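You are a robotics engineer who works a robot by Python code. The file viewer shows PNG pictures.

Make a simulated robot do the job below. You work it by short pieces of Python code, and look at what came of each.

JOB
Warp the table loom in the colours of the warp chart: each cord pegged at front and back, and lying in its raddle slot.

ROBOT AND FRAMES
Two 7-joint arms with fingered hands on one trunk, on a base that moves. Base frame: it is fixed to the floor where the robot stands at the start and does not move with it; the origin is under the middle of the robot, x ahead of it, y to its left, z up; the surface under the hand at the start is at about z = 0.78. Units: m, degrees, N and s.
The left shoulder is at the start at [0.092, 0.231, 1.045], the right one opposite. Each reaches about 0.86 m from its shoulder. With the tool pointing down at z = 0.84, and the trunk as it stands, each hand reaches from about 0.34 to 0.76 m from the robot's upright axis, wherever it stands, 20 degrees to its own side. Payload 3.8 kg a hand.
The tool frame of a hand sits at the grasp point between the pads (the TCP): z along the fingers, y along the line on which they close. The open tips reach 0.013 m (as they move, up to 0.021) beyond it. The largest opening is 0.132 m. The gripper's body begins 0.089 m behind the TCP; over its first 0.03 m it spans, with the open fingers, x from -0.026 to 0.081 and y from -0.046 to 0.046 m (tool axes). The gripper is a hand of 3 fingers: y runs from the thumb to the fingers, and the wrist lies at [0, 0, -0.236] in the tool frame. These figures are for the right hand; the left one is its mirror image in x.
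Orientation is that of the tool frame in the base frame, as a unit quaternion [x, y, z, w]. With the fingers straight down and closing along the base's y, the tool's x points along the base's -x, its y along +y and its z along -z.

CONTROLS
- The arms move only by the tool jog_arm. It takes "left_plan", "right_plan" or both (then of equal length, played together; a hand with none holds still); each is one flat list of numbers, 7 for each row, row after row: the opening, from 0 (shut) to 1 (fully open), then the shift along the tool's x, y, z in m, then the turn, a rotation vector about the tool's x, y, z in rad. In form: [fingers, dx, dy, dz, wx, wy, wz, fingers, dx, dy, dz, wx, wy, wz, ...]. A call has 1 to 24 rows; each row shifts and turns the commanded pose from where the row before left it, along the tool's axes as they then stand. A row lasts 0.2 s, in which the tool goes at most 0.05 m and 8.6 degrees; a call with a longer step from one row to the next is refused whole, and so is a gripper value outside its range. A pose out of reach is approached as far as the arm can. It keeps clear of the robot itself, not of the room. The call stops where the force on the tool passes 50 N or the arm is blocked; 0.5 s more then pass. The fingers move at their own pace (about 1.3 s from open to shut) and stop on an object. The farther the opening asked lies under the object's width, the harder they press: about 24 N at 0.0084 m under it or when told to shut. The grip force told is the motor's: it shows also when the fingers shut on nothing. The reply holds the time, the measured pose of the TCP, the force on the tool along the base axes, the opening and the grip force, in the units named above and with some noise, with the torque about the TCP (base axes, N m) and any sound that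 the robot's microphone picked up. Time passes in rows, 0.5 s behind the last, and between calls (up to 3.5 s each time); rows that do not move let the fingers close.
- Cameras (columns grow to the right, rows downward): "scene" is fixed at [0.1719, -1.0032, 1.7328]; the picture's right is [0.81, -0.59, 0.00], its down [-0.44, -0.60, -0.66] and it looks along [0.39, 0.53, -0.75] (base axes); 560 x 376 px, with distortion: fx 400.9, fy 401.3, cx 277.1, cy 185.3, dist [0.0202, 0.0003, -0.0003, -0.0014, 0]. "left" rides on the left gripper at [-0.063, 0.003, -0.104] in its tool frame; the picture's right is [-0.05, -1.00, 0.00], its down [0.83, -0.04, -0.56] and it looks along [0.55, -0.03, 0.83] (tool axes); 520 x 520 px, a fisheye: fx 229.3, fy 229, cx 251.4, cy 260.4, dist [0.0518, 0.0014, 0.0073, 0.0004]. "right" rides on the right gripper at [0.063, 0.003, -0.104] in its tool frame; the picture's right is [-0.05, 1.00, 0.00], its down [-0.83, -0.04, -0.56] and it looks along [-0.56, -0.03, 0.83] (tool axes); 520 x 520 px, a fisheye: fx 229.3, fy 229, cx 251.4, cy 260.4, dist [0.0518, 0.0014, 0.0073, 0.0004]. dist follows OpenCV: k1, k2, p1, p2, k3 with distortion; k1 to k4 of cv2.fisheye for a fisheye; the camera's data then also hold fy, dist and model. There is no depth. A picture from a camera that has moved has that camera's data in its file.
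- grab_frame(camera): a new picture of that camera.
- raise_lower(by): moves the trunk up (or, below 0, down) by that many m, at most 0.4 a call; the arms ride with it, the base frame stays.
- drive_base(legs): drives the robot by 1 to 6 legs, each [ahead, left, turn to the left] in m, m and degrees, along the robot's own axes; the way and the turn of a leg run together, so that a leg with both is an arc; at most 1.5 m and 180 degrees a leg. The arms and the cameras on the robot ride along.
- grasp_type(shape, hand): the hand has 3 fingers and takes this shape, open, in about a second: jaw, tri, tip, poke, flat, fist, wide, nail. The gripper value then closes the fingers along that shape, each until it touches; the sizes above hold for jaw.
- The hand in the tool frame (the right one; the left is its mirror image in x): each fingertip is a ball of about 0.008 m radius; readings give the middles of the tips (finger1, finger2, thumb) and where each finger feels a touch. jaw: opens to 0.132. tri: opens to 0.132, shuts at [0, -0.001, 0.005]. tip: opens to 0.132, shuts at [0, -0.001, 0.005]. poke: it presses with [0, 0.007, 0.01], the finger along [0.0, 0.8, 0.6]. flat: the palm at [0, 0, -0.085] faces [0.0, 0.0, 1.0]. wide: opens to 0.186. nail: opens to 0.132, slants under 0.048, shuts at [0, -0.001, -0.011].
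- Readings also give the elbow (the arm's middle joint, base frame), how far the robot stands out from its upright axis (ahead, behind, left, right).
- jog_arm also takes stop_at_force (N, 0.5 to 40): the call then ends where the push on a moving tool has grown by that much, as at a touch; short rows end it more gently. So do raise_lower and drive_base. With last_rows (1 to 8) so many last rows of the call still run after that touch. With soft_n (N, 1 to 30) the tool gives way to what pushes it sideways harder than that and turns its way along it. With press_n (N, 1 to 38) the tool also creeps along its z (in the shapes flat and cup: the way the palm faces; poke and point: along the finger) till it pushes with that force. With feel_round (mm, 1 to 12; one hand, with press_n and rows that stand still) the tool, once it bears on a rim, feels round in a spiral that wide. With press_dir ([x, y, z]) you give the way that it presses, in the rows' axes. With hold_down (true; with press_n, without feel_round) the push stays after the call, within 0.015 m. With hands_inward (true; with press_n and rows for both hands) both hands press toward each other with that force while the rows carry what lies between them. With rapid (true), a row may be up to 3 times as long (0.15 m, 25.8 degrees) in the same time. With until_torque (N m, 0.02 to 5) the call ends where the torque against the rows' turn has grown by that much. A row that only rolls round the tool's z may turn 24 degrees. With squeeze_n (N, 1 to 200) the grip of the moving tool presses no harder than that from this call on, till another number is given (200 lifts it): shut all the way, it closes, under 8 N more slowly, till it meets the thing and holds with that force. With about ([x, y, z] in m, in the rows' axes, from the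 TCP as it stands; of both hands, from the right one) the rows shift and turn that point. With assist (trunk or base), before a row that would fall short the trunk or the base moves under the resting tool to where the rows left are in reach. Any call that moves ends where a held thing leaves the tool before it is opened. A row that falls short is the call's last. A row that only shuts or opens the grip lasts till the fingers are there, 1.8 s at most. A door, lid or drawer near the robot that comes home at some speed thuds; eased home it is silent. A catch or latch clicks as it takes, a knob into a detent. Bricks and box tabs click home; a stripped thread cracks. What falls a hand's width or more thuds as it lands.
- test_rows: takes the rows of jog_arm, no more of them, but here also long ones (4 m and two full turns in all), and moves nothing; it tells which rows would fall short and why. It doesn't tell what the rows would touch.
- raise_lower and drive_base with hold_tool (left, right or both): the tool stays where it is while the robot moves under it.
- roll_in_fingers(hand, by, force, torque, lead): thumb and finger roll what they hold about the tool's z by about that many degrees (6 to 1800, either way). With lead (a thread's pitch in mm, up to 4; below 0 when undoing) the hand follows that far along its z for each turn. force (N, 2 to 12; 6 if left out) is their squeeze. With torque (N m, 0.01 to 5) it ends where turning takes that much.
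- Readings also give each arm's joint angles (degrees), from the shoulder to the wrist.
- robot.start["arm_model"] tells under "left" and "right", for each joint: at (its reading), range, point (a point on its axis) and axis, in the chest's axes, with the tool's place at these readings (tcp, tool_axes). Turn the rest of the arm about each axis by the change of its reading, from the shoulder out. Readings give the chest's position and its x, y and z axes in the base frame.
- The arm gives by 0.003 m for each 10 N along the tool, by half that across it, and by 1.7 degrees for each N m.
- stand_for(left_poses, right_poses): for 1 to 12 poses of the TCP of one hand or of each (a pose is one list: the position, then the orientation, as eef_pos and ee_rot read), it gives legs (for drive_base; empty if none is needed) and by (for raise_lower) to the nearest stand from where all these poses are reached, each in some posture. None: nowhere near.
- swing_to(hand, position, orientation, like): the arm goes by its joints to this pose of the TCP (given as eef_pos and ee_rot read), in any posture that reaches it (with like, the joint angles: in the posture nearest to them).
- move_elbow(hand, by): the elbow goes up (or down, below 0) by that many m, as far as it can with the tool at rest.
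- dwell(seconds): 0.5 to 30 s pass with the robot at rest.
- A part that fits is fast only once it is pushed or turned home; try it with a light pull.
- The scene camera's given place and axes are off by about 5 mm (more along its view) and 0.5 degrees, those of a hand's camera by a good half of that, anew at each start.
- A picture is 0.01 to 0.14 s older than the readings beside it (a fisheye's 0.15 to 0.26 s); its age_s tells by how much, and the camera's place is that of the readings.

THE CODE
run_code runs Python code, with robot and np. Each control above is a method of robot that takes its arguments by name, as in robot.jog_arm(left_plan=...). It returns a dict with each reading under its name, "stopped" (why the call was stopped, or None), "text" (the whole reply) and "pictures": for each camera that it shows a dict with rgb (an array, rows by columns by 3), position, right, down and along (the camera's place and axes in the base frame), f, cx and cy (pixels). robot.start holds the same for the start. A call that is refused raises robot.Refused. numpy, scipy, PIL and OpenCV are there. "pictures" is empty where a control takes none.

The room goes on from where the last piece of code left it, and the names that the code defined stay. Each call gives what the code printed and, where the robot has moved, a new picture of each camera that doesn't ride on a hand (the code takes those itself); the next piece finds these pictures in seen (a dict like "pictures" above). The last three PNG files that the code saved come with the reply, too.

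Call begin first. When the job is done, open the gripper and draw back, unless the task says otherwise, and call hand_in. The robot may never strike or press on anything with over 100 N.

Request:
begin()

```text
The code runs in /workdir/runs/start0.
time_s: 0.0
left_eef_pos: [0.4699, 0.1895, 1.1076]
left_ee_rot: [0.001, 1.0, 0.0, 0.001]
left_contact_force: [0.9, 0.5, 0.9]
left_wrist_torque: [-0.02, 0.01, -0.01]
left_width: 0.1322
left_grip_force: 0.1
left_shape: jaw
left_fingertips: [[-0.0119, 0.0738, 0.0049], [0.012, 0.0742, 0.0051], [0.0006, -0.0748, 0.0043]]
left_joint angles: [166.6, -13.5, 101.3, 89.1, 60.4, 115.2, -137.2]
left_elbow: [0.2724, 0.0144, 1.2033]
right_eef_pos: [0.3175, -0.1926, 1.1056]
right_ee_rot: [0.0, 1.0, 0.0, 0.0]
right_contact_force: [0.4, -0.2, -0.2]
right_wrist_torque: [-0.01, 0.0, -0.01]
right_width: 0.132
right_grip_force: 0.1
right_shape: jaw
right_fingertips: [[0.0114, 0.0742, 0.0047], [-0.0125, 0.0743, 0.0047], [0.0, -0.0752, 0.0042]]
right_joint angles: [34.1, 146.7, 37.7, 108.6, -26.5, 96.0, 140.8]
right_elbow: [0.1251, -0.4108, 1.2842]
trunk travel left (down, up): [-0.325, 0.157]
robot x, y, heading: [-0.0018, 0.0005, 0.0]
stands out: [0.558, 0.283, 0.311, 0.488]
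chest position: [0.0515, -0.0003, 1.0249]
chest axes: [[0.8578, 0.0, -0.514], [0.0, 1.0, 0.0], [0.514, 0.0, 0.8578]]
at 0 s; pictures: scene
```

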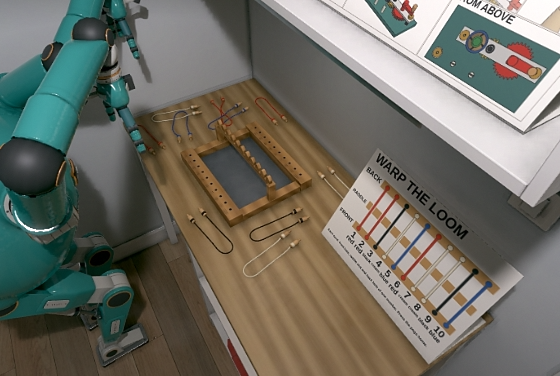

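```python
from PIL import Image
import cv2, json
print(robot.start.keys())
def save(p,name,scale=1):
    im=Image.fromarray(p['rgb'])
    if scale!=1: im=im.resize((int(im.width*scale),int(im.height*scale)),Image.LANCZOS)
    im.save(name)
P={}
for c in ['scene','left','right']:
    r=robot.grab_frame(camera=c)
    p=r['pictures'][c]; P[c]=p
    print(c,{k:v for k,v in p.items() if k!='rgb'})
    save(p,c+'.png',2.5 if c=='scene' else 2)
print(r['text'])
print(robot.start['arm_model'])
```

```text
dict_keys(['stopped', 'text', 'time_s', 'left_eef_pos', 'left_ee_rot', 'left_contact_force', 'left_wrist_torque', 'left_width', 'left_grip_force', 'left_shape', 'left_fingertips', 'left_joint angles', 'left_elbow', 'right_eef_pos', 'right_ee_rot', 'right_contact_force', 'right_wrist_torque', 'right_width', 'right_grip_force', 'right_shape', 'right_fingertips', 'right_joint angles', 'right_elbow', 'trunk travel left (down, up)', 'robot x, y, heading', 'stands out', 'chest position', 'chest axes', 'pictures', 'arm_model'])
scene {'position': array([ 0.1719, -1.0032,  1.7328]), 'right': array([ 0.8072, -0.5903,  0.    ]), 'down': array([-0.4424, -0.605 , -0.662 ]), 'along': array([ 0.3908,  0.5344, -0.7495]), 'f': 400.9, 'cx': 277.1, 'cy': 185.3, 'fy': 401.3, 'dist': array([ 0.0202,  0.0003, -0.0003, -0.0014,  0.    ]), 'model': 'radial', 'age_s': 0.093}
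left {'position': array([0.5322, 0.1919, 1.2115]), 'right': array([ 5.150e-02, -9.987e-01,  2.000e-04]), 'down': array([-0.8299, -0.0426,  0.5561]), 'along': array([-0.5554, -0.0289, -0.8311]), 'f': 229.3, 'cx': 251.4, 'cy': 260.4, 'fy': 229.0, 'dist': array([0.0518, 0.0014, 0.0073, 0.0004]), 'model': 'fisheye', 'age_s': 0.231}
right {'position': array([ 0.256 , -0.1883,  1.2092]), 'right': array([ 0.0527,  0.9986, -0.0017]), 'down': array([ 0.8304, -0.0429,  0.5555]), 'along': array([ 0.5547, -0.0307, -0.8316]), 'f': 229.3, 'cx': 251.4, 'cy': 260.4, 'fy': 229.0, 'dist': array([0.0518, 0.0014, 0.0073, 0.0004]), 'model': 'fisheye', 'age_s': 0.201}
taken
{'left': {'at': [166.6, -13.54, 101.28, 89.14, 60.41, 115.16, -137.15], 'range': [[-66.0, 170.0], [-23.0, 147.0], [-147.0, 147.0], [2.0, 144.0], [-164.0, 164.0], [-115.0, 115.0], [-172.0, 172.0]], 'point': [[0.02, 0.1739, 0.0], [0.0247, 0.231, 0.0384], [0.044, 0.1599, 0.1011], [0.098, 0.0139, 0.2672], [0.1332, 0.0551, 0.3509], [0.1958, 0.1893, 0.4888], [0.2241, 0.1894, 0.4416]], 'axis': [[0.0, -0.9553, -0.2955], [-0.9728, -0.0685, 0.2214], [-0.1992, 0.7353, -0.6479], [-0.9308, 0.0648, 0.3597], [-0.3094, -0.6635, -0.6812], [-0.6288, 0.6801, -0.3769], [-0.5141, -0.0001, 0.8577]], 'slides': [False, False, False, False, False, False, False], 'tcp': [0.3173, 0.1894, 0.286], 'tool_axes': [[-0.8577, 0.0, -0.5141], [0.0, 1.0, 0.0001], [0.5141, 0.0001, -0.8577]]}, 'right': {'at': [34.08, 146.68, 37.66, 108.58, -26.45, 96.03, 140.84], 'range': [[-66.0, 170.0], [-23.0, 147.0], [-147.0, 147.0], [2.0, 144.0], [-164.0, 164.0], [-115.0, 115.0], [-172.0, 172.0]], 'point': [[0.02, -0.1739, 0.0], [0.0314, -0.2419, 0.0033], [-0.003, -0.2981, 0.0741], [-0.0719, -0.4111, 0.2593], [-0.032, -0.3482, 0.3256], [0.066, -0.1922, 0.4093], [0.0943, -0.1922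, 0.3621]], 'axis': [[0.0, -0.9553, 0.2955], [-0.8282, -0.1656, -0.5354], [-0.3563, -0.5817, 0.7312], [-0.8484, 0.5293, 0.0076], [0.4845, 0.7708, 0.4136], [-0.6647, 0.6318, -0.3988], [0.5146, 0.0002, -0.8574]], 'slides': [False, False, False, False, False, False, False], 'tcp': [0.1876, -0.1922, 0.2066], 'tool_axes': [[-0.8574, 0.0004, -0.5146], [0.0002, 1.0, 0.0004], [0.5146, 0.0002, -0.8574]]}}
at 0 s; pictures: scene.png, left.png, right.png
```

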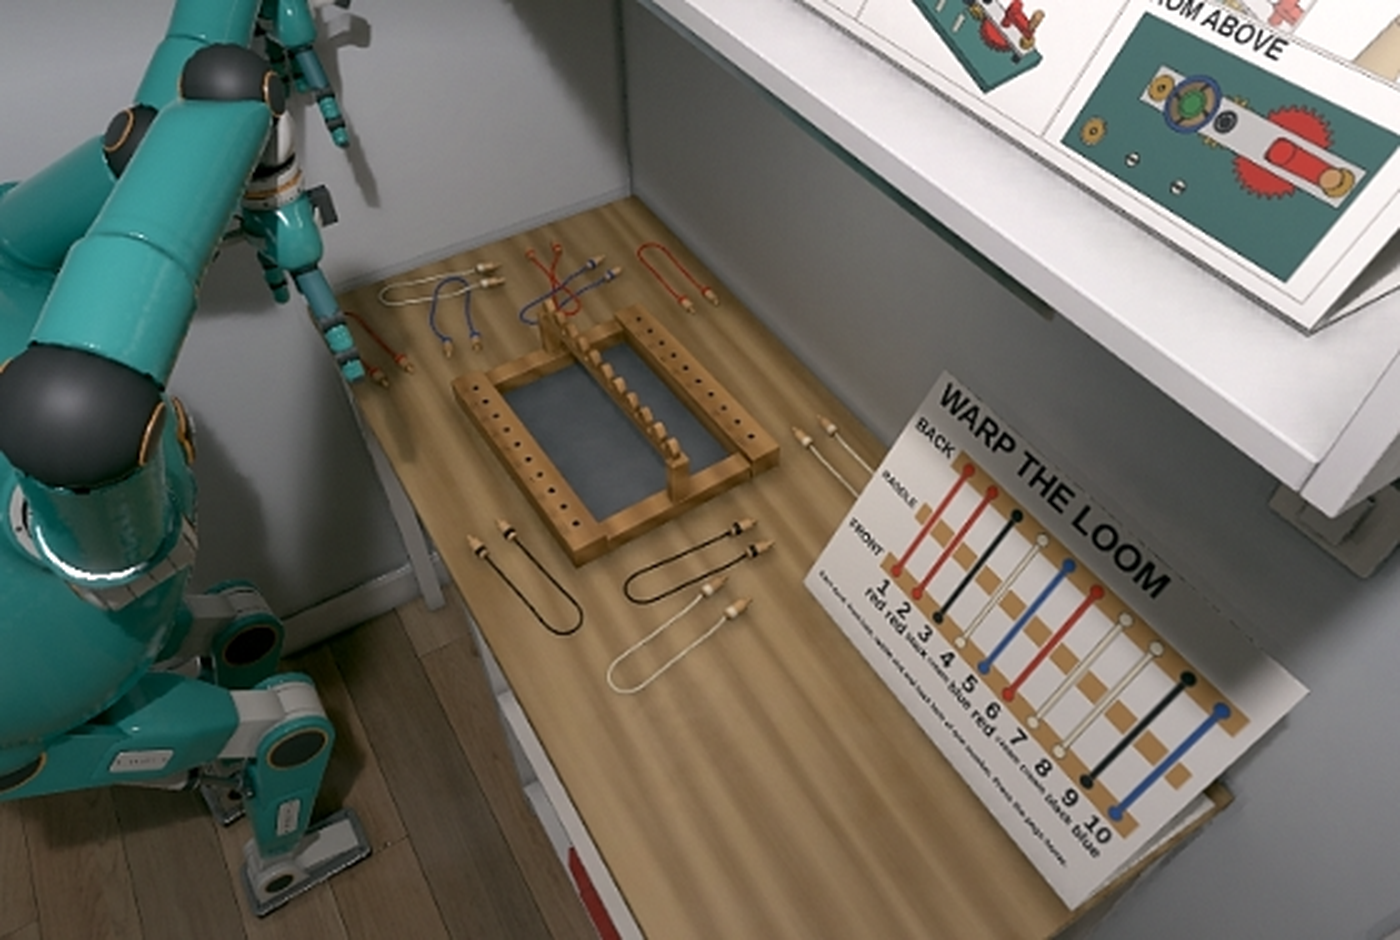

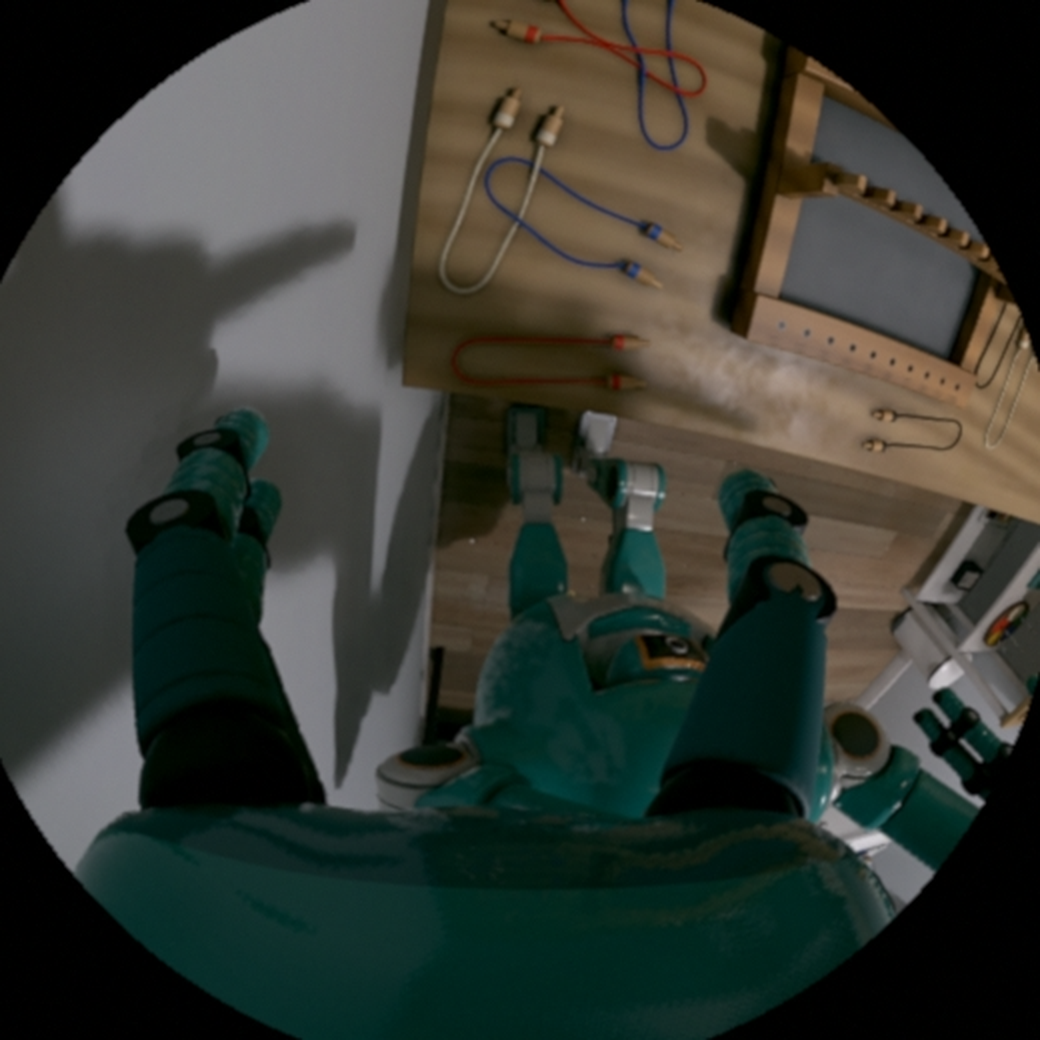

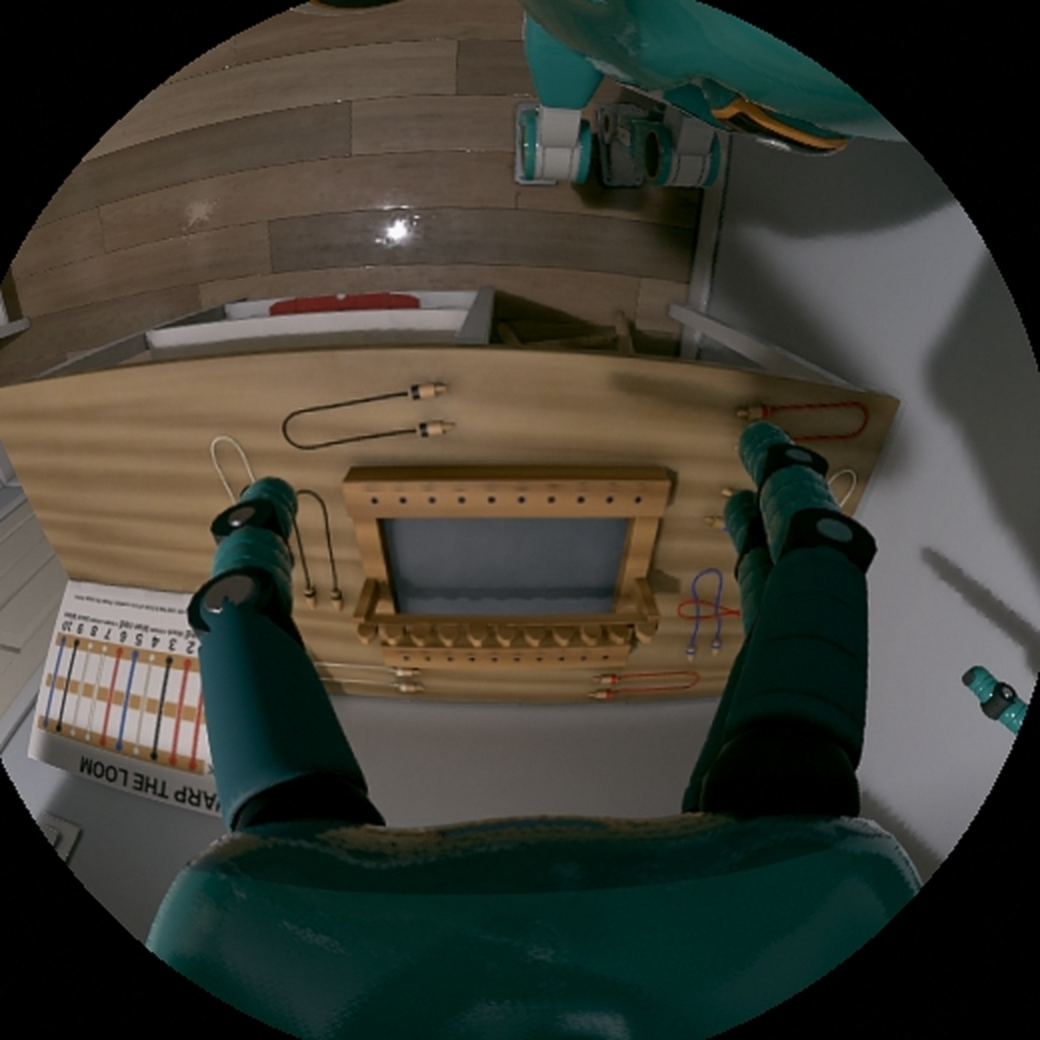

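```python
from scipy.spatial.transform import Rotation as Rot
import time
def camR(p): return np.array([p['right'],p['down'],p['along']])
def proj(p,X):
    X=np.asarray(X,float); sh=X.shape[:-1]
    c=(X.reshape(-1,3)-p['position'])@camR(p).T
    d=p['dist']
    if p['model']=='fisheye':
        r=np.hypot(c[:,0],c[:,1]); th=np.arctan2(r,c[:,2])
        thd=th*(1+d[0]*th**2+d[1]*th**4+d[2]*th**6+d[3]*th**8)
        s=thd/np.maximum(r,1e-12); x=c[:,0]*s; y=c[:,1]*s
    else:
        z=np.maximum(c[:,2],1e-6); a=c[:,0]/z; b=c[:,1]/z; r2=a*a+b*b
        k=1+d[0]*r2+d[1]*r2**2+d[4]*r2**3
        x=a*k+2*d[2]*a*b+d[3]*(r2+2*a*a); y=b*k+d[2]*(r2+2*b*b)+2*d[3]*a*b
    return np.stack([p['f']*x+p['cx'],p['fy']*y+p['cy']],-1).reshape(sh+(2,))
def ray(p,u,v):
    x=(u-p['cx'])/p['f']; y=(v-p['cy'])/p['fy']; d=p['dist']
    if p['model']=='fisheye':
        thd=np.hypot(x,y); th=thd
        for i in range(20):
            th=th-(th*(1+d[0]*th**2+d[1]*th**4+d[2]*th**6+d[3]*th**8)-thd)/(1+3*d[0]*th**2+5*d[1]*th**4+7*d[2]*th**6+9*d[3]*th**8)
        s=np.sin(th)/max(thd,1e-12); c=np.array([x*s,y*s,np.cos(th)])
    else:
        q=cv2.undistortPoints(np.array([[[x,y]]],float),np.eye(3),np.array(d,float))[0,0]
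        c=np.array([q[0],q[1],1.]); c/=np.linalg.norm(c)
    w=camR(p).T@c
    return w/np.linalg.norm(w)
def onz(p,u,v,z):
    w=ray(p,u,v); return p['position']+w*(z-p['position'][2])/w[2]
def tri(obs):
    A=np.zeros((3,3)); b=np.zeros(3)
    for p,u,v in obs:
        w=ray(p,u,v); M=np.eye(3)-np.outer(w,w); A+=M; b+=M@p['position']
    X=np.linalg.solve(A,b)
    return X,[np.round(proj(p,X)-[u,v],1) for p,u,v in obs]
def ortho(p,x0,x1,y0,y1,z,res=0.001,grid=0.05,name=None,gain=1.0):
    # picture: up = +x, left = +y
    xs=np.arange(x1,x0,-res); ys=np.arange(y1,y0,-res)
    X=np.stack(np.broadcast_arrays(xs[:,None],ys[None,:],z),-1)
    uv=proj(p,X).astype(np.float32)
    im=cv2.remap(p['rgb'],uv[...,0],uv[...,1],cv2.INTER_CUBIC)
    if gain!=1: im=np.clip(im.astype(float)*gain,0,255).astype(np.uint8)
    im=np.ascontiguousarray(im)
    if grid:
        ov=im.copy()
        for x in np.arange(np.ceil(x0/grid),np.floor(x1/grid)+1)*grid:
            r=int(round((x1-x)/res)); cv2.line(ov,(0,r),(im.shape[1],r),(0,255,255),1)
        for y in np.arange(np.ceil(y0/grid),np.floor(y1/grid)+1)*grid:
            c=int(round((y1-y)/res)); cv2.line(ov,(c,0),(c,im.shape[0]),(0,255,255),1)
        im=cv2.addWeighted(im,0.75,ov,0.25,0)
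        for x in np.arange(np.ceil(x0/grid),np.floor(x1/grid)+1)*grid:
            r=int(round((x1-x)/res)); cv2.putText(im,'%.3g'%round(x,3),(2,r-2),0,0.42,(255,255,0),1,cv2.LINE_AA)
        for y in np.arange(np.ceil(y0/grid),np.floor(y1/grid)+1)*grid:
            c=int(round((y1-y)/res)); cv2.putText(im,'%.3g'%round(y,3),(c+2,12),0,0.42,(255,255,0),1,cv2.LINE_AA)
    if name: Image.fromarray(im).save(name)
    return im
ortho(P['scene'],0.2,0.9,-0.9,0.45,0.78,name='a.png',gain=1.3)
ortho(P['right'],0.2,0.9,-0.9,0.45,0.78,name='b.png',gain=1.3)
ortho(P['left'],0.2,0.9,-0.9,0.45,0.78,name='c.png',gain=1.3)
```

```text
at 0 s; pictures: a.png, b.png, c.png
```

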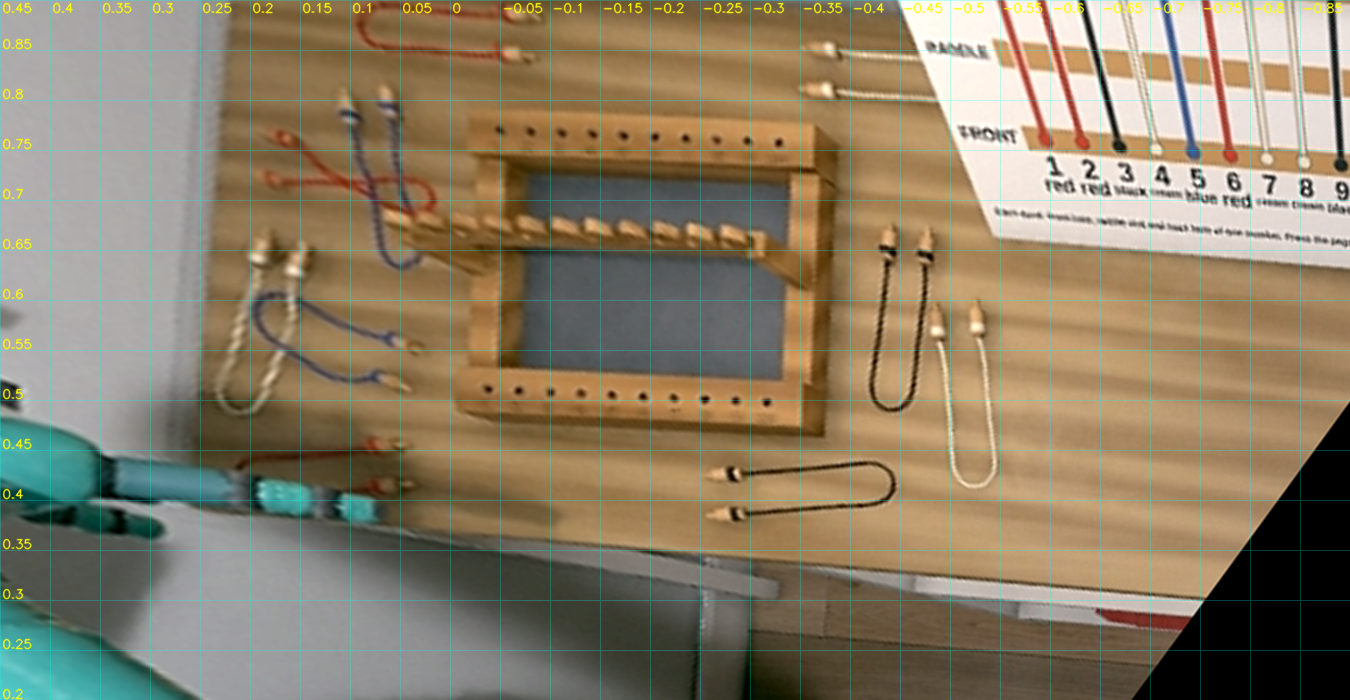

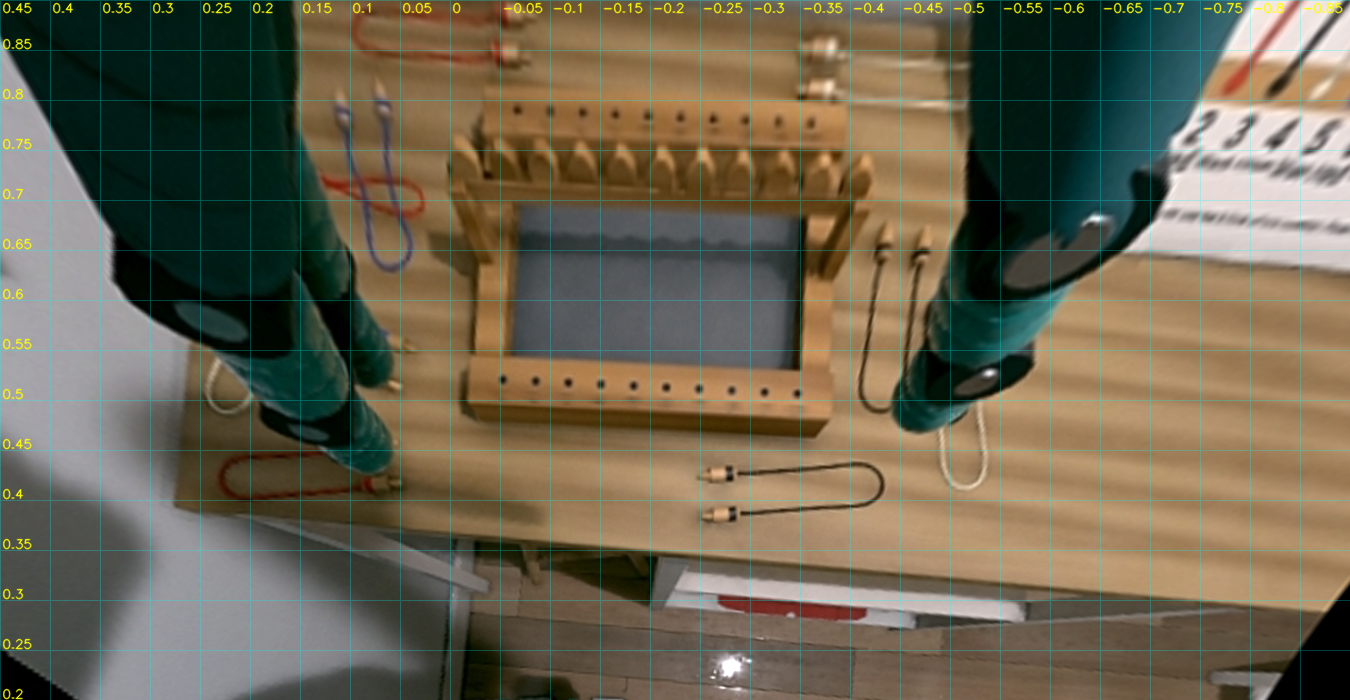

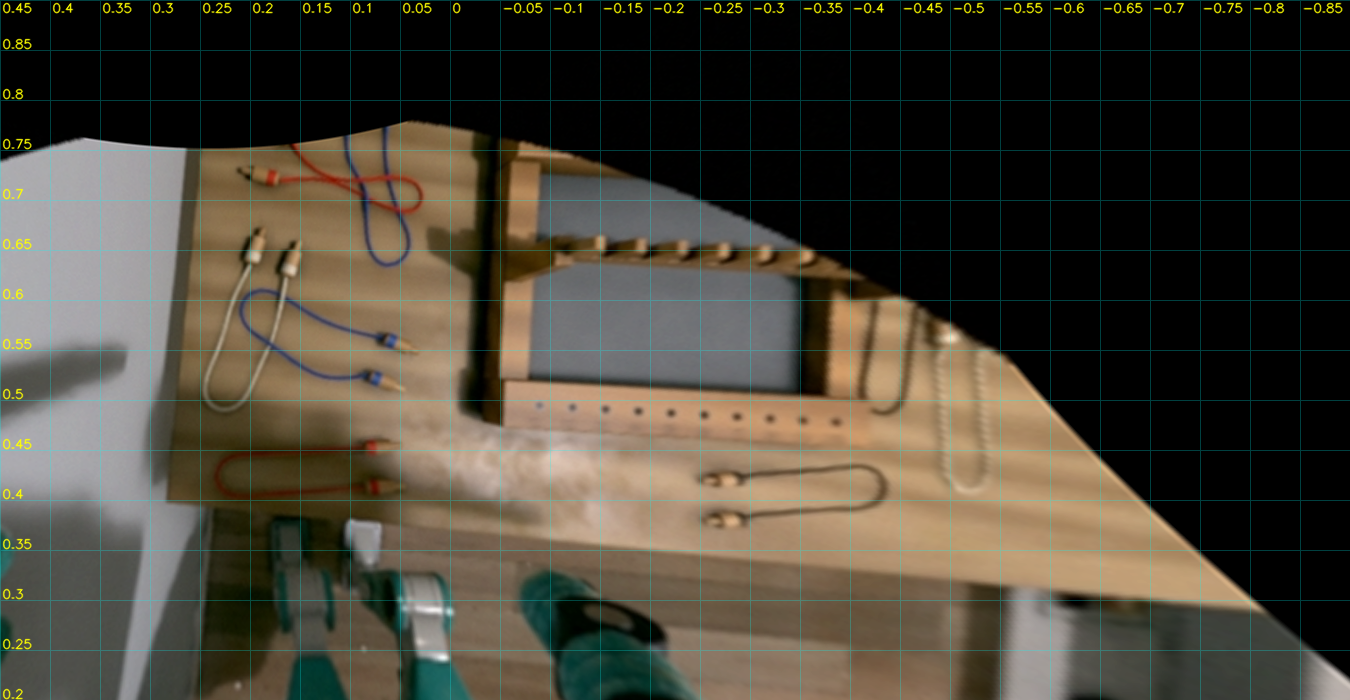

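```python
np.set_printoptions(precision=4,suppress=True,linewidth=150)
S={'r':robot.grab_frame(camera='right')}
LAST=dict(robot.start)
def upd(r):
    for k,v in r.items():
        if k not in('pictures',): LAST[k]=v
    return r
def pose(h): return np.array(LAST[h+'_eef_pos'],float),Rot.from_quat(LAST[h+'_ee_rot'])
OPEN={'left':1.0,'right':1.0}
def rows_between(p0,R0,p1,R1,o0,o1,step=0.03,astep=7,nmin=1):
    rv=(R0.inv()*R1).as_rotvec()
    n=int(max(nmin,np.ceil(np.linalg.norm(p1-p0)/step-1e-6),np.ceil(np.degrees(np.linalg.norm(rv))/astep-1e-6)))
    out=[];R=R0
    for i in range(n):
        d=R.inv().apply((p1-p0)/n)
        out.append([o1]+list(d)+list(rv/n)); R=R*Rot.from_rotvec(rv/n)
    return out
def flat(rows): return [float(x) for r in rows for x in r]
def jog(h,rows,**kw):
    r=None
    for i in range(0,len(rows),24):
        r=upd(robot.jog_arm(**{h+'_plan':flat(rows[i:i+24])},**kw))
        if r['stopped']: print('STOPPED:',r['stopped']); break
    OPEN[h]=rows[-1][0]
    return r
def brief(h):
    p,R=pose(h); M=R.as_matrix()
    print(h,'p',p,'z',M[:,2].round(3),'y',M[:,1].round(3),'F',LAST[h+'_contact_force'],'w',LAST[h+'_width'],'g',LAST[h+'_grip_force'],'q',LAST[h+'_joint angles'],'elb',LAST[h+'_elbow'])
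def grab(c):
    r=upd(robot.grab_frame(camera=c)); return r['pictures'][c]
for sh in ['tip','tri','nail','jaw']:
    r=upd(robot.grasp_type(shape=sh,hand='right'))
    print(sh,r['right_fingertips'],r['right_width'])
    for o in [0.3,0.11,0.0]:
        r=jog('right',[[o,0,0,0,0,0,0]]*2)
        print('  ',o,r['right_fingertips'],r['right_width'])
        if o==0.11 and sh!='tri': save(grab('right'),'s_%s.png'%sh,1.5)
print(r['text'])
```

```text
tip [[0.0114, 0.0742, 0.0047], [-0.0125, 0.0743, 0.0047], [0.0, -0.0752, 0.0042]] 0.132
   0.3 [[0.0123, 0.0264, 0.0052], [-0.0117, 0.0269, 0.0047], [0.0002, -0.029, 0.0032]] 0.0388
   0.11 [[0.0124, 0.0155, 0.0047], [-0.012, 0.0152, 0.0047], [-0.0005, -0.0161, 0.004]] 0.0147
   0.0 [[0.0117, 0.0028, 0.0027], [-0.0121, 0.0028, 0.0032], [0.0007, -0.0012, 0.0014]] 0.0
tri [[0.0121, 0.066, 0.008], [-0.0117, 0.0642, 0.0079], [0.0003, -0.0702, 0.0066]] 0.1215
   0.3 [[0.012, 0.0268, 0.0045], [-0.0121, 0.0269, 0.0056], [0.0001, -0.0287, 0.0044]] 0.0378
   0.11 [[0.0117, 0.0141, 0.0043], [-0.0126, 0.0139, 0.0043], [-0.0007, -0.0139, 0.0029]] 0.0149
   0.0 [[0.0121, 0.0028, 0.0028], [-0.0127, 0.0029, 0.0028], [0.0001, 0.0006, 0.0016]] 0.0
nail [[0.0124, 0.0703, 0.0065], [-0.012, 0.07, 0.0066], [0.0004, -0.0702, 0.0063]] 0.1321
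   0.3 [[0.0117, 0.0277, -0.0106], [-0.0113, 0.0282, -0.011], [0.0, -0.0295, -0.0125]] 0.0401
   0.11 [[0.0122, 0.0137, -0.0107], [-0.0113, 0.0137, -0.0111], [-0.0002, -0.0166, -0.0122]] 0.0139
   0.0 [[0.0122, 0.0009, -0.0123], [-0.0124, 0.0008, -0.0133], [-0.0003, -0.0044, -0.014]] 0.0
jaw [[0.0116, 0.0676, 0.0071], [-0.0119, 0.0669, 0.0067], [-0.0004, -0.0722, 0.0059]] 0.1248
   0.3 [[0.0112, 0.0274, 0.0058], [-0.0124, 0.0271, 0.0055], [0.0004, -0.0284, 0.0043]] 0.0401
   0.11 [[0.0116, 0.0151, 0.0052], [-0.0123, 0.0154, 0.0044], [0.0, -0.0156, 0.0045]] 0.0143
   0.0 [[0.0125, 0.0006, 0.0039], [-0.0114, 0.0007, 0.0045], [0.0001, -0.002, 0.0019]] 0.0
time_s: 24.9
left_eef_pos: [0.4699, 0.1895, 1.1076]
left_ee_rot: [0.001, 1.0, 0.0, 0.001]
left_contact_force: [-0.4, 0.3, 0.0]
left_mean force: [0.21, 0.41, 0.16]
left_wrist_torque: [0.01, -0.01, -0.02]
left_width: 0.1322
left_grip_force: 0.1
left_shape: jaw
left_fingertips: [[-0.0119, 0.0738, 0.0049], [0.012, 0.0742, 0.0051], [0.0006, -0.0748, 0.0043]]
left_joint angles: [166.6, -13.5, 101.3, 89.1, 60.4, 115.2, -137.2]
left_elbow: [0.273, 0.0147, 1.2035]
right_eef_pos: [0.3175, -0.1926, 1.1056]
right_ee_rot: [0.0, 1.0, 0.0, 0.0]
right_contact_force: [-0.5, 0.0, -0.1]
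right_mean force: [0.12, 0.04, -0.17]
right_wrist_torque: [0.01, 0.01, -0.02]
right_width: 0.0
right_grip_force: 24.4
right_shape: jaw
right_fingertips: [[0.0125, 0.0006, 0.0039], [-0.0114, 0.0007, 0.0045], [0.0001, -0.002, 0.0019]]
right_joint angles: [34.1, 146.7, 37.7, 108.6, -26.5, 96.0, 140.8]
right_elbow: [0.1251, -0.4108, 1.2842]
right joints allow a turn about the tool's z of: [30.0, -340.0]
trunk travel left (down, up): [-0.325, 0.157]
robot x, y, heading: [-0.0018, 0.0005, 0.0]
stands out: [0.558, 0.283, 0.311, 0.488]
chest position: [0.0515, -0.0003, 1.0249]
chest axes: [[0.8578, 0.0, -0.5141], [0.0, 1.0, 0.0], [0.5141, 0.0, 0.8578]]
at 25 s; pictures: scene, s_tip.png, s_nail.png, s_jaw.png
```

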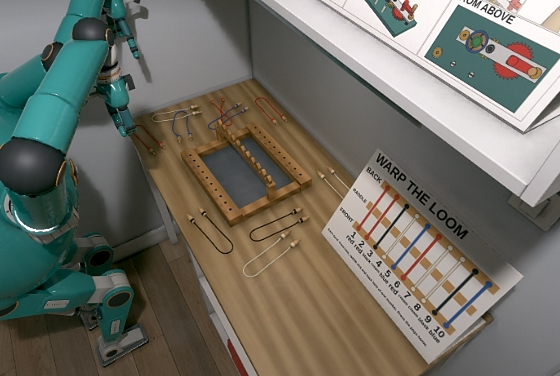

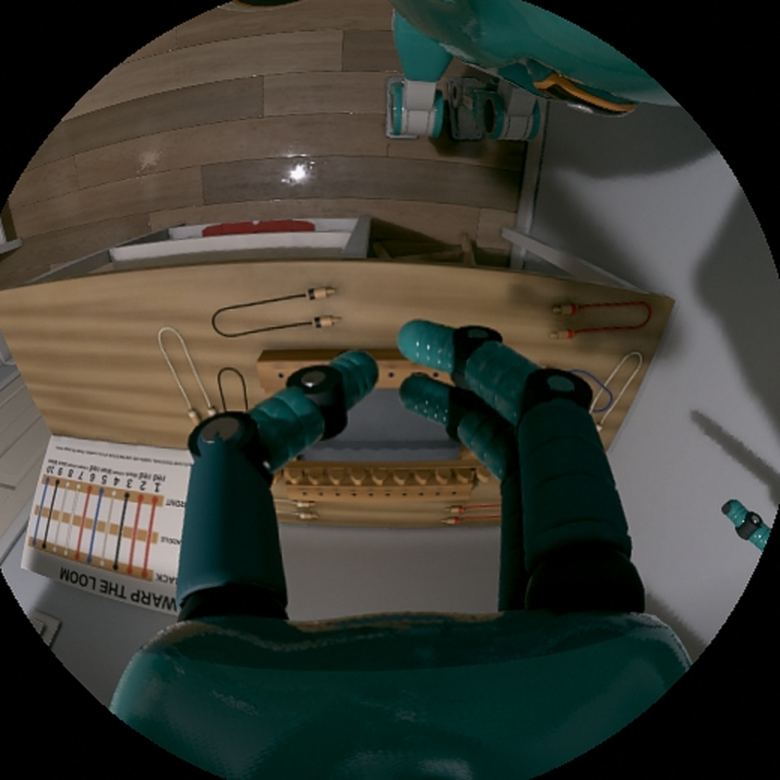

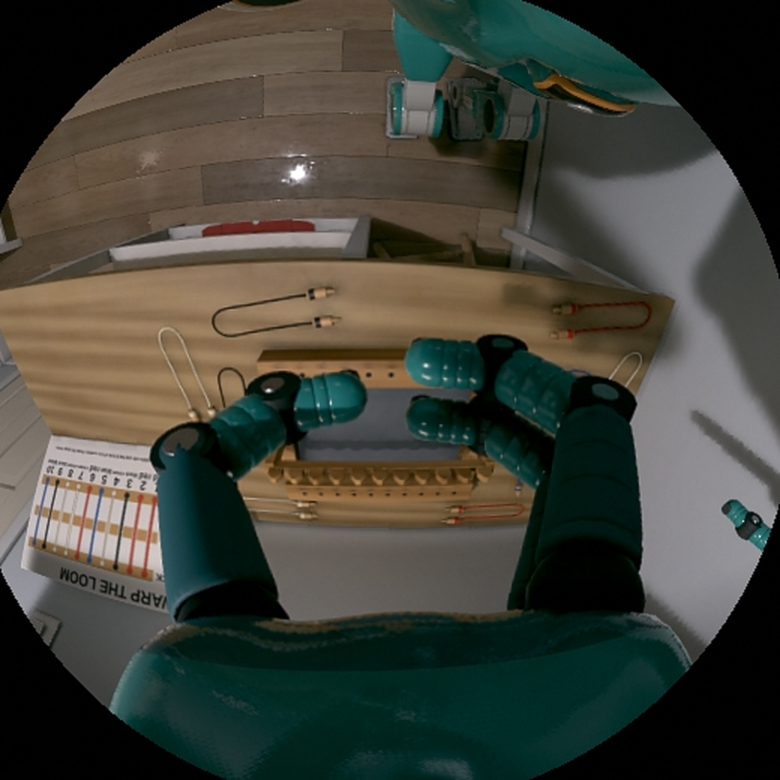

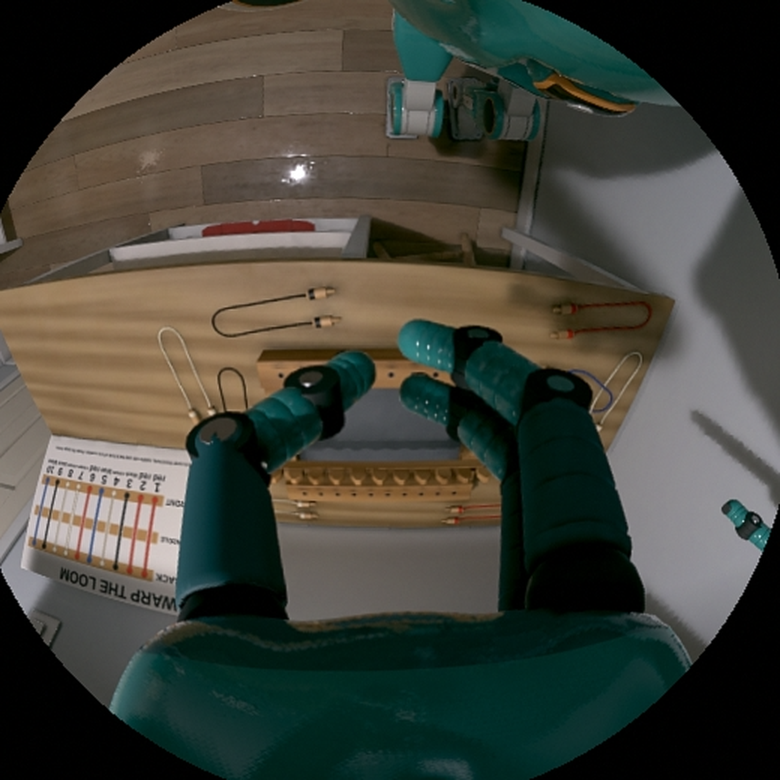

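```python
AM=robot.start['arm_model']
def chest():
    return np.array(LAST['chest position'],float),np.array(LAST['chest axes'],float).T
def fk(h,q,ch=None,full=False):
    m=AM[h]; cp,cR=ch or chest()
    R=np.eye(3); t=np.zeros(3); pts=[]; axs=[]
    for i in range(7):
        a=np.array(m['axis'][i]); a=a/np.linalg.norm(a); p=np.array(m['point'][i])
        pts.append(cp+cR@(R@p+t)); axs.append(cR@R@a)
        Ri=Rot.from_rotvec(a*np.radians(q[i]-m['at'][i])).as_matrix()
        t=R@(p-Ri@p)+t; R=R@Ri
    pos=cp+cR@(R@np.array(m['tcp'])+t); M=cR@R@np.array(m['tool_axes']).T
    if full: return pos,M,np.array(pts),np.array(axs)
    return pos,M
print(fk('right',LAST['right_joint angles'],full=True))
print(fk('left',LAST['left_joint angles'],full=True))
def goto(h,p,R=None,o=None,step=0.04,astep=8,**kw):
    p0,R0=pose(h)
    if R is None: R=R0
    if o is None: o=OPEN[h]
    return jog(h,rows_between(p0,R0,np.array(p,float),R,o,o,step,astep),**kw)
def test(h,p,R):
    p0,R0=pose(h)
    rows=rows_between(p0,R0,np.array(p,float),R,1,1,0.1,25)
    return robot.test_rows(**{h+'_plan':flat(rows)})['text']
DOWN=Rot.from_quat([0,1,0,0])
print(test('right',[0.44,-0.27,0.85],DOWN))
goto('right',[0.42,-0.27,1.0],DOWN,o=1.0)
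goto('right',[0.44,-0.27,0.85],DOWN,o=1.0)
brief('right')
robot.dwell(seconds=0.5)
p=grab('right'); P['r1']=p; save(p,'a.png',2)
ortho(p,0.36,0.56,-0.40,-0.16,0.787,res=0.0002,grid=0.01,name='b.png')
```

```text
(array([ 0.3187, -0.1924,  1.1058]), array([[-1.    , -0.001 ,  0.0023],
       [-0.001 ,  1.    , -0.0004],
       [-0.0023, -0.0004, -1.    ]]), array([[ 0.0687, -0.1742,  1.0146],
       [ 0.0801, -0.2422,  1.0116],
       [ 0.087 , -0.2984,  1.09  ],
       [ 0.123 , -0.4113,  1.2844],
       [ 0.1913, -0.3483,  1.3207],
       [ 0.3182, -0.1922,  1.3422],
       [ 0.3183, -0.1923,  1.2871]]), array([[ 0.1519, -0.9553,  0.2535],
       [-0.9857, -0.1657, -0.0338],
       [ 0.07  , -0.5815,  0.8106],
       [-0.7245,  0.5289,  0.442 ],
       [ 0.6276,  0.7714,  0.1057],
       [-0.7756,  0.6312, -0.002 ],
       [ 0.0023, -0.0004, -1.0001]]))
(array([0.4707, 0.1891, 1.1071]), array([[-1.    ,  0.0011, -0.0007],
       [ 0.001 ,  1.    , -0.0006],
       [ 0.0007, -0.0006, -1.    ]]), array([[0.0687, 0.1736, 1.0146],
       [0.0924, 0.2307, 1.0451],
       [0.1413, 0.1596, 1.089 ],
       [0.273 , 0.0138, 1.2038],
       [0.3463, 0.055 , 1.2575],
       [0.4709, 0.1892, 1.3436],
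       [0.4709, 0.1892, 1.2885]]), array([[-0.1519, -0.9553, -0.2535],
       [-0.7206, -0.0685,  0.69  ],
       [-0.5043,  0.7348, -0.4537],
       [-0.6134,  0.0651,  0.7872],
       [-0.6158, -0.6635, -0.425 ],
       [-0.7331,  0.6802,  0.0001],
       [ 0.0007,  0.0006,  1.0001]]))
every row is in reach
right fingertips at the last pose, as now bent (base frame): [[0.429, -0.268, 0.846], [0.453, -0.268, 0.846], [0.441, -0.273, 0.848]]
right p [ 0.442  -0.271   0.8475] z [-0.002  0.    -1.   ] y [0. 1. 0.] F [-0.1, 0.4, 0.1] w 0.131 g 0.0 q [-5.8, 138.7, 33.0, 115.2, -58.5, 62.8, 135.0] elb [0.2337, -0.4454, 1.2063]
at 30 s; pictures: scene, a.png, b.png
```

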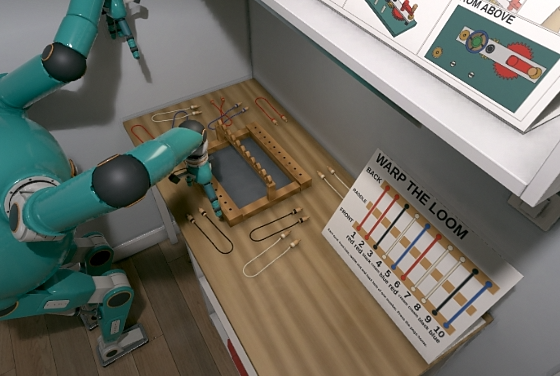

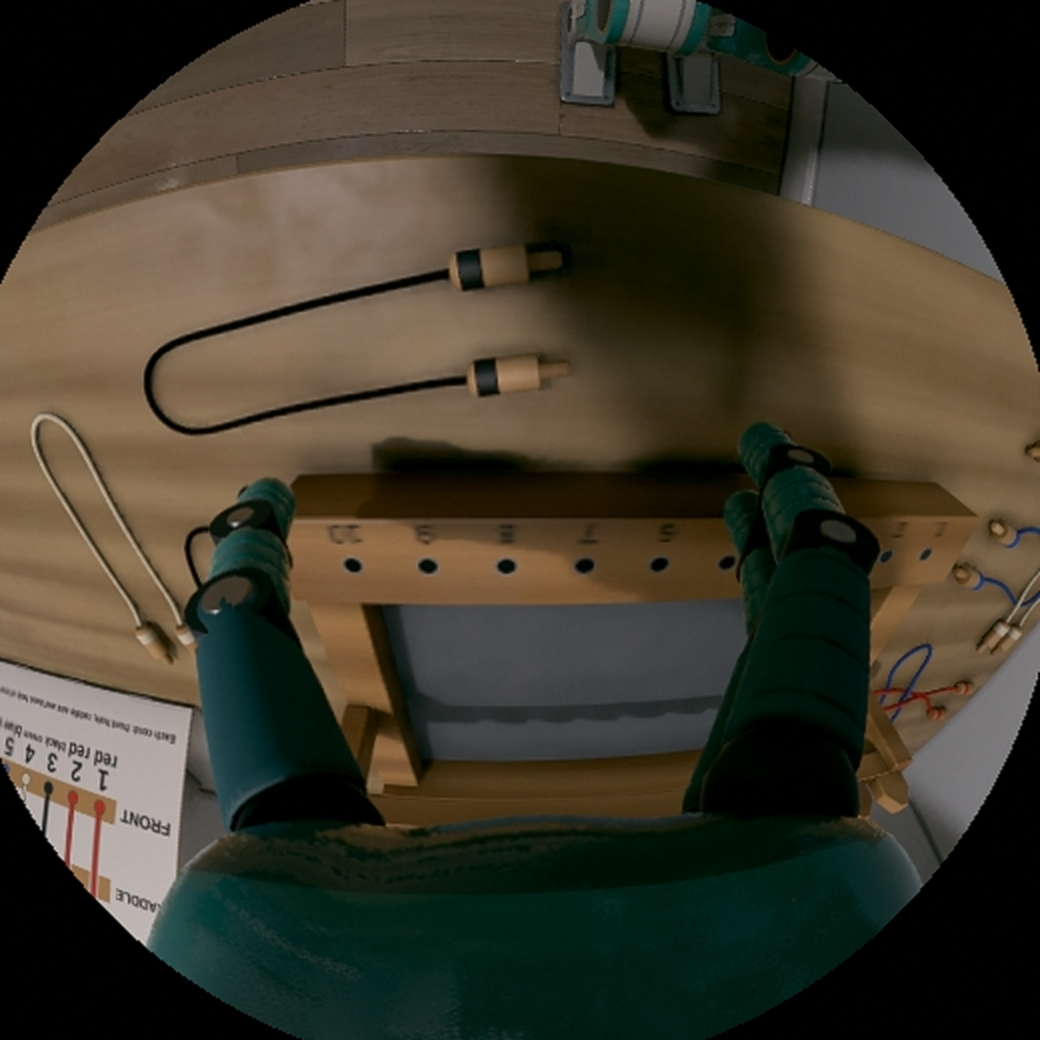

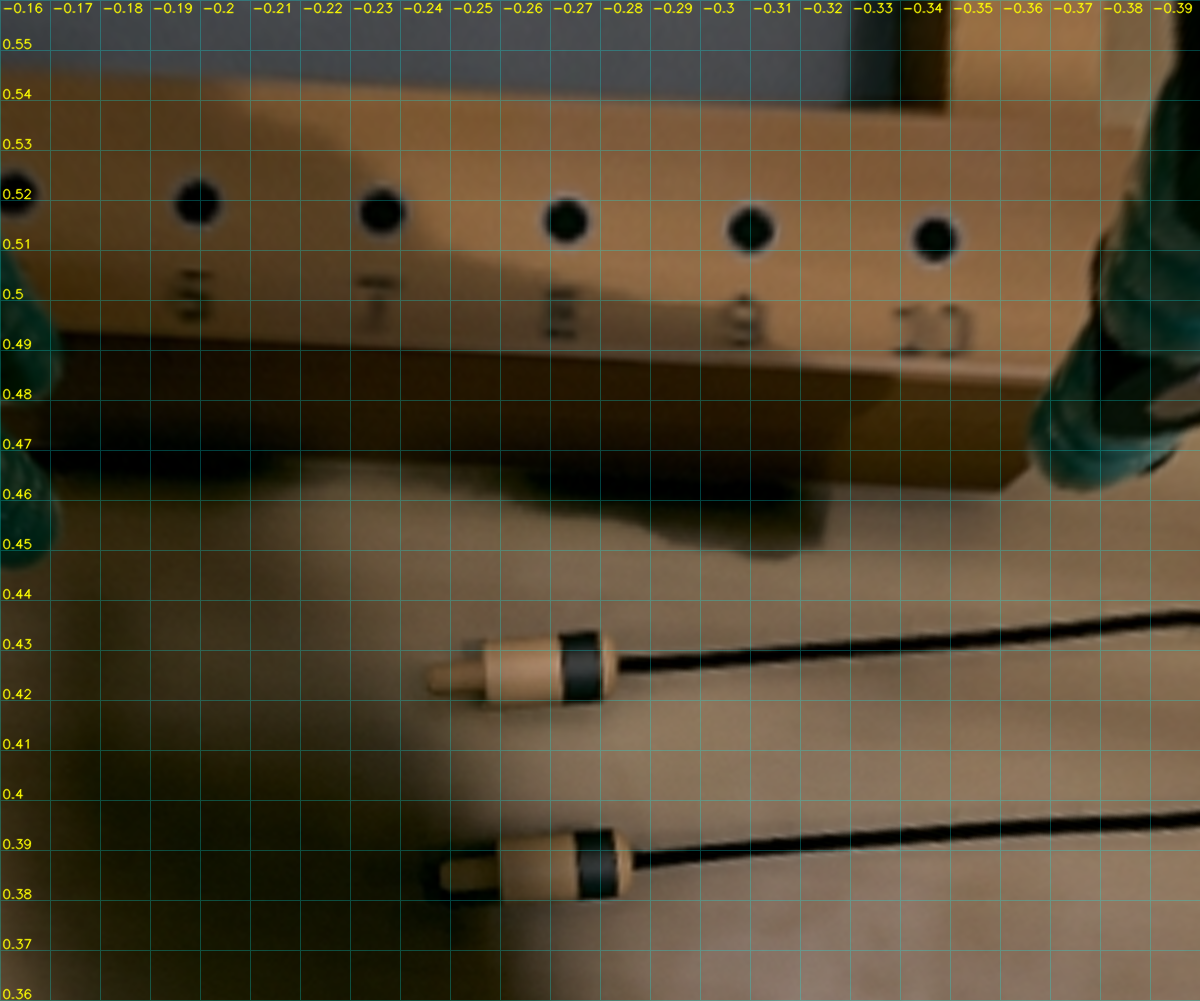

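```python
t0=time.time()
CMD={}
def sync(h):
    ps=[];qs=[]
    for i in range(2):
        upd(robot.dwell(seconds=0.5)); p,R=pose(h); ps.append(p); qs.append(R.as_quat())
    CMD[h]=(np.mean(ps,0),Rot.from_quat(qs).mean())
def apply_rows(p,R,rows):
    for r in rows:
        p=p+R.apply(r[1:4]); R=R*Rot.from_rotvec(r[4:7])
    return p,R
def jog(h,rows,**kw):
    r=None
    for i in range(0,len(rows),24):
        r=upd(robot.jog_arm(**{h+'_plan':flat(rows[i:i+24])},**kw))
        OPEN[h]=rows[i:i+24][-1][0]
        CMD[h]=apply_rows(*CMD[h],rows[i:i+24])
        if r['stopped']:
            print('STOPPED:',r['stopped']); CMD[h]=pose(h); break
    p,R=pose(h)
    e=np.linalg.norm(p-CMD[h][0]); ea=np.degrees((R.inv()*CMD[h][1]).magnitude())
    if e>0.006 or ea>2.5:
        print('OFF by %.4f m %.1f deg'%(e,ea)); print('\n'.join(l for l in r['text'].split('\n') if not l.startswith(('left_','right_','chest','trunk','robot x','stands','time_s'))))
    return r
def goto(h,p,R=None,o=None,step=0.04,astep=8,**kw):
    p0,R0=CMD[h]
    if R is None: R=R0
    if o is None: o=OPEN[h]
    return jog(h,rows_between(p0,R0,np.array(p,float),R,o,o,step,astep),**kw)
def test(h,p,R):
    p0,R0=pose(h)
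    rows=rows_between(p0,R0,np.array(p,float),R,1,1,0.1,25)
    return robot.test_rows(**{h+'_plan':flat(rows)})['text']
def ori(yaw=0,pitch=0,roll=0):
    # DOWN, tilted about tool y (pitch) / tool x (roll), then turned about base z
    return Rot.from_euler('z',yaw,degrees=True)*DOWN*Rot.from_euler('y',pitch,degrees=True)*Rot.from_euler('x',roll,degrees=True)
def look(h):
    upd(robot.dwell(seconds=0.5))
    r=upd(robot.grab_frame(camera=h)); p=dict(r['pictures'][h]); p['tcp']=pose(h); p['tips']=np.array(LAST[h+'_fingertips']); p['hand']=h
    return p
sync('right'); sync('left')
V=[look('right')]
for pos,R in [([0.50,-0.19,0.88],ori(0)),([0.56,-0.19,0.95],ori(0,15)),([0.52,-0.10,0.92],ori(40)),([0.52,-0.19,0.90],ori(85))]:
    print(test('right',pos,R)[:200])
    goto('right',pos,R); V.append(look('right')); brief('right')
def sheet(ps,name,cols=2,scale=1.3):
    ims=[cv2.resize(p['rgb'] if isinstance(p,dict) else p,None,fx=scale,fy=scale,interpolation=cv2.INTER_CUBIC) for p in ps]
    H=max(i.shape[0] for i in ims);W=max(i.shape[1] for i in ims)
    ims=[np.pad(i,((0,H-i.shape[0]),(0,W-i.shape[1]),(0,0))) for i in ims]
    while len(ims)%cols: ims.append(np.zeros_like(ims[0]))
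    Image.fromarray(np.vstack([np.hstack(ims[i:i+cols]) for i in range(0,len(ims),cols)])).save(name)
sheet(V[1:],'a.png')
print(time.time()-t0)
```

```text
every row is in reach
right fingertips at the last pose, as now bent (base frame): [[0.487, -0.116, 0.877], [0.511, -0.116, 0.877], [0.499, -0.266, 0.878]]
right p [ 0.5009 -0.1898  0.8831] z [ 0.  0. -1.] y [0. 1. 0.] F [0.1, 0.3, 0.3] w 0.131 g 0.2 q [-32.8, 146.9, 71.3, 97.6, -63.8, 78.7, 142.5] elb [0.3008, -0.4083, 1.1643]
right hand would fall short: row 1 (row 1: joint 2 at its end (1 is at the shoulder); short by 0.081 m and 14.0 degrees; another posture of the arm reaches the last pose; with assist the robot looks f
OFF by 0.0804 m 13.9 deg
right hand out of reach, approached as far as the arm can: row 1 (row 1: joint 2 at its end (1 is at the shoulder); short by 0.021 m and 4.0 degrees)
right joints allow a turn about the tool's z of: [30.0, -310.0]
right p [ 0.5057 -0.1927  0.8904] z [-0.02   0.004 -1.   ] y [0.002 1.    0.004] F [-0.2, 0.8, -1.1] w 0.131 g 0.0 q [-43.3, 146.4, 85.8, 94.5, -68.8, 86.6, 143.1] elb [0.3084, -0.4119, 1.1343]
right hand would fall short: row 1, 2 (row 1: joint 2 at its end (1 is at the shoulder); short by 0.049 m and 19.0 degrees; another posture of the arm reaches the last pose; with assist the robot look
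OFF by 0.0927 m 36.9 deg
right hand out of reach, approached as far as the arm can: row 1 (row 1: joint 2 at its end (1 is at the shoulder); short by 0.01 m and 4.0 degrees)
right joints allow a turn about the tool's z of: [30.0, -310.0]
right p [ 0.5035 -0.1848  0.8874] z [ 0.004 -0.002 -1.   ] y [-0.054  0.999 -0.002] F [-0.4, -0.5, 0.9] w 0.131 g 0.0 q [-47.3, 146.7, 90.4, 96.6, -72.4, 87.0, 142.9] elb [0.3136, -0.414, 1.1288]
right hand would fall short: row 2, 3, 4 (row 2: joint 2 at its end (1 is at the shoulder); short by 0.004 m and 18.0 degrees; another posture of the arm reaches the last pose; with assist the robot l
OFF by 0.1022 m 36.7 deg
right joints allow a turn about the tool's z of: [70.0, -270.0]
right p [ 0.4487 -0.2561  0.867 ] z [ 0.005 -0.006 -1.   ] y [-0.745  0.667 -0.008] F [0.3, -0.1, -0.9] w 0.131 g 0.1 q [-48.4, 131.0, 87.7, 111.9, -74.1, 84.1, 96.5] elb [0.2531, -0.4819, 1.1251]
18.48206853866577
at 39 s; pictures: scene, a.png
```

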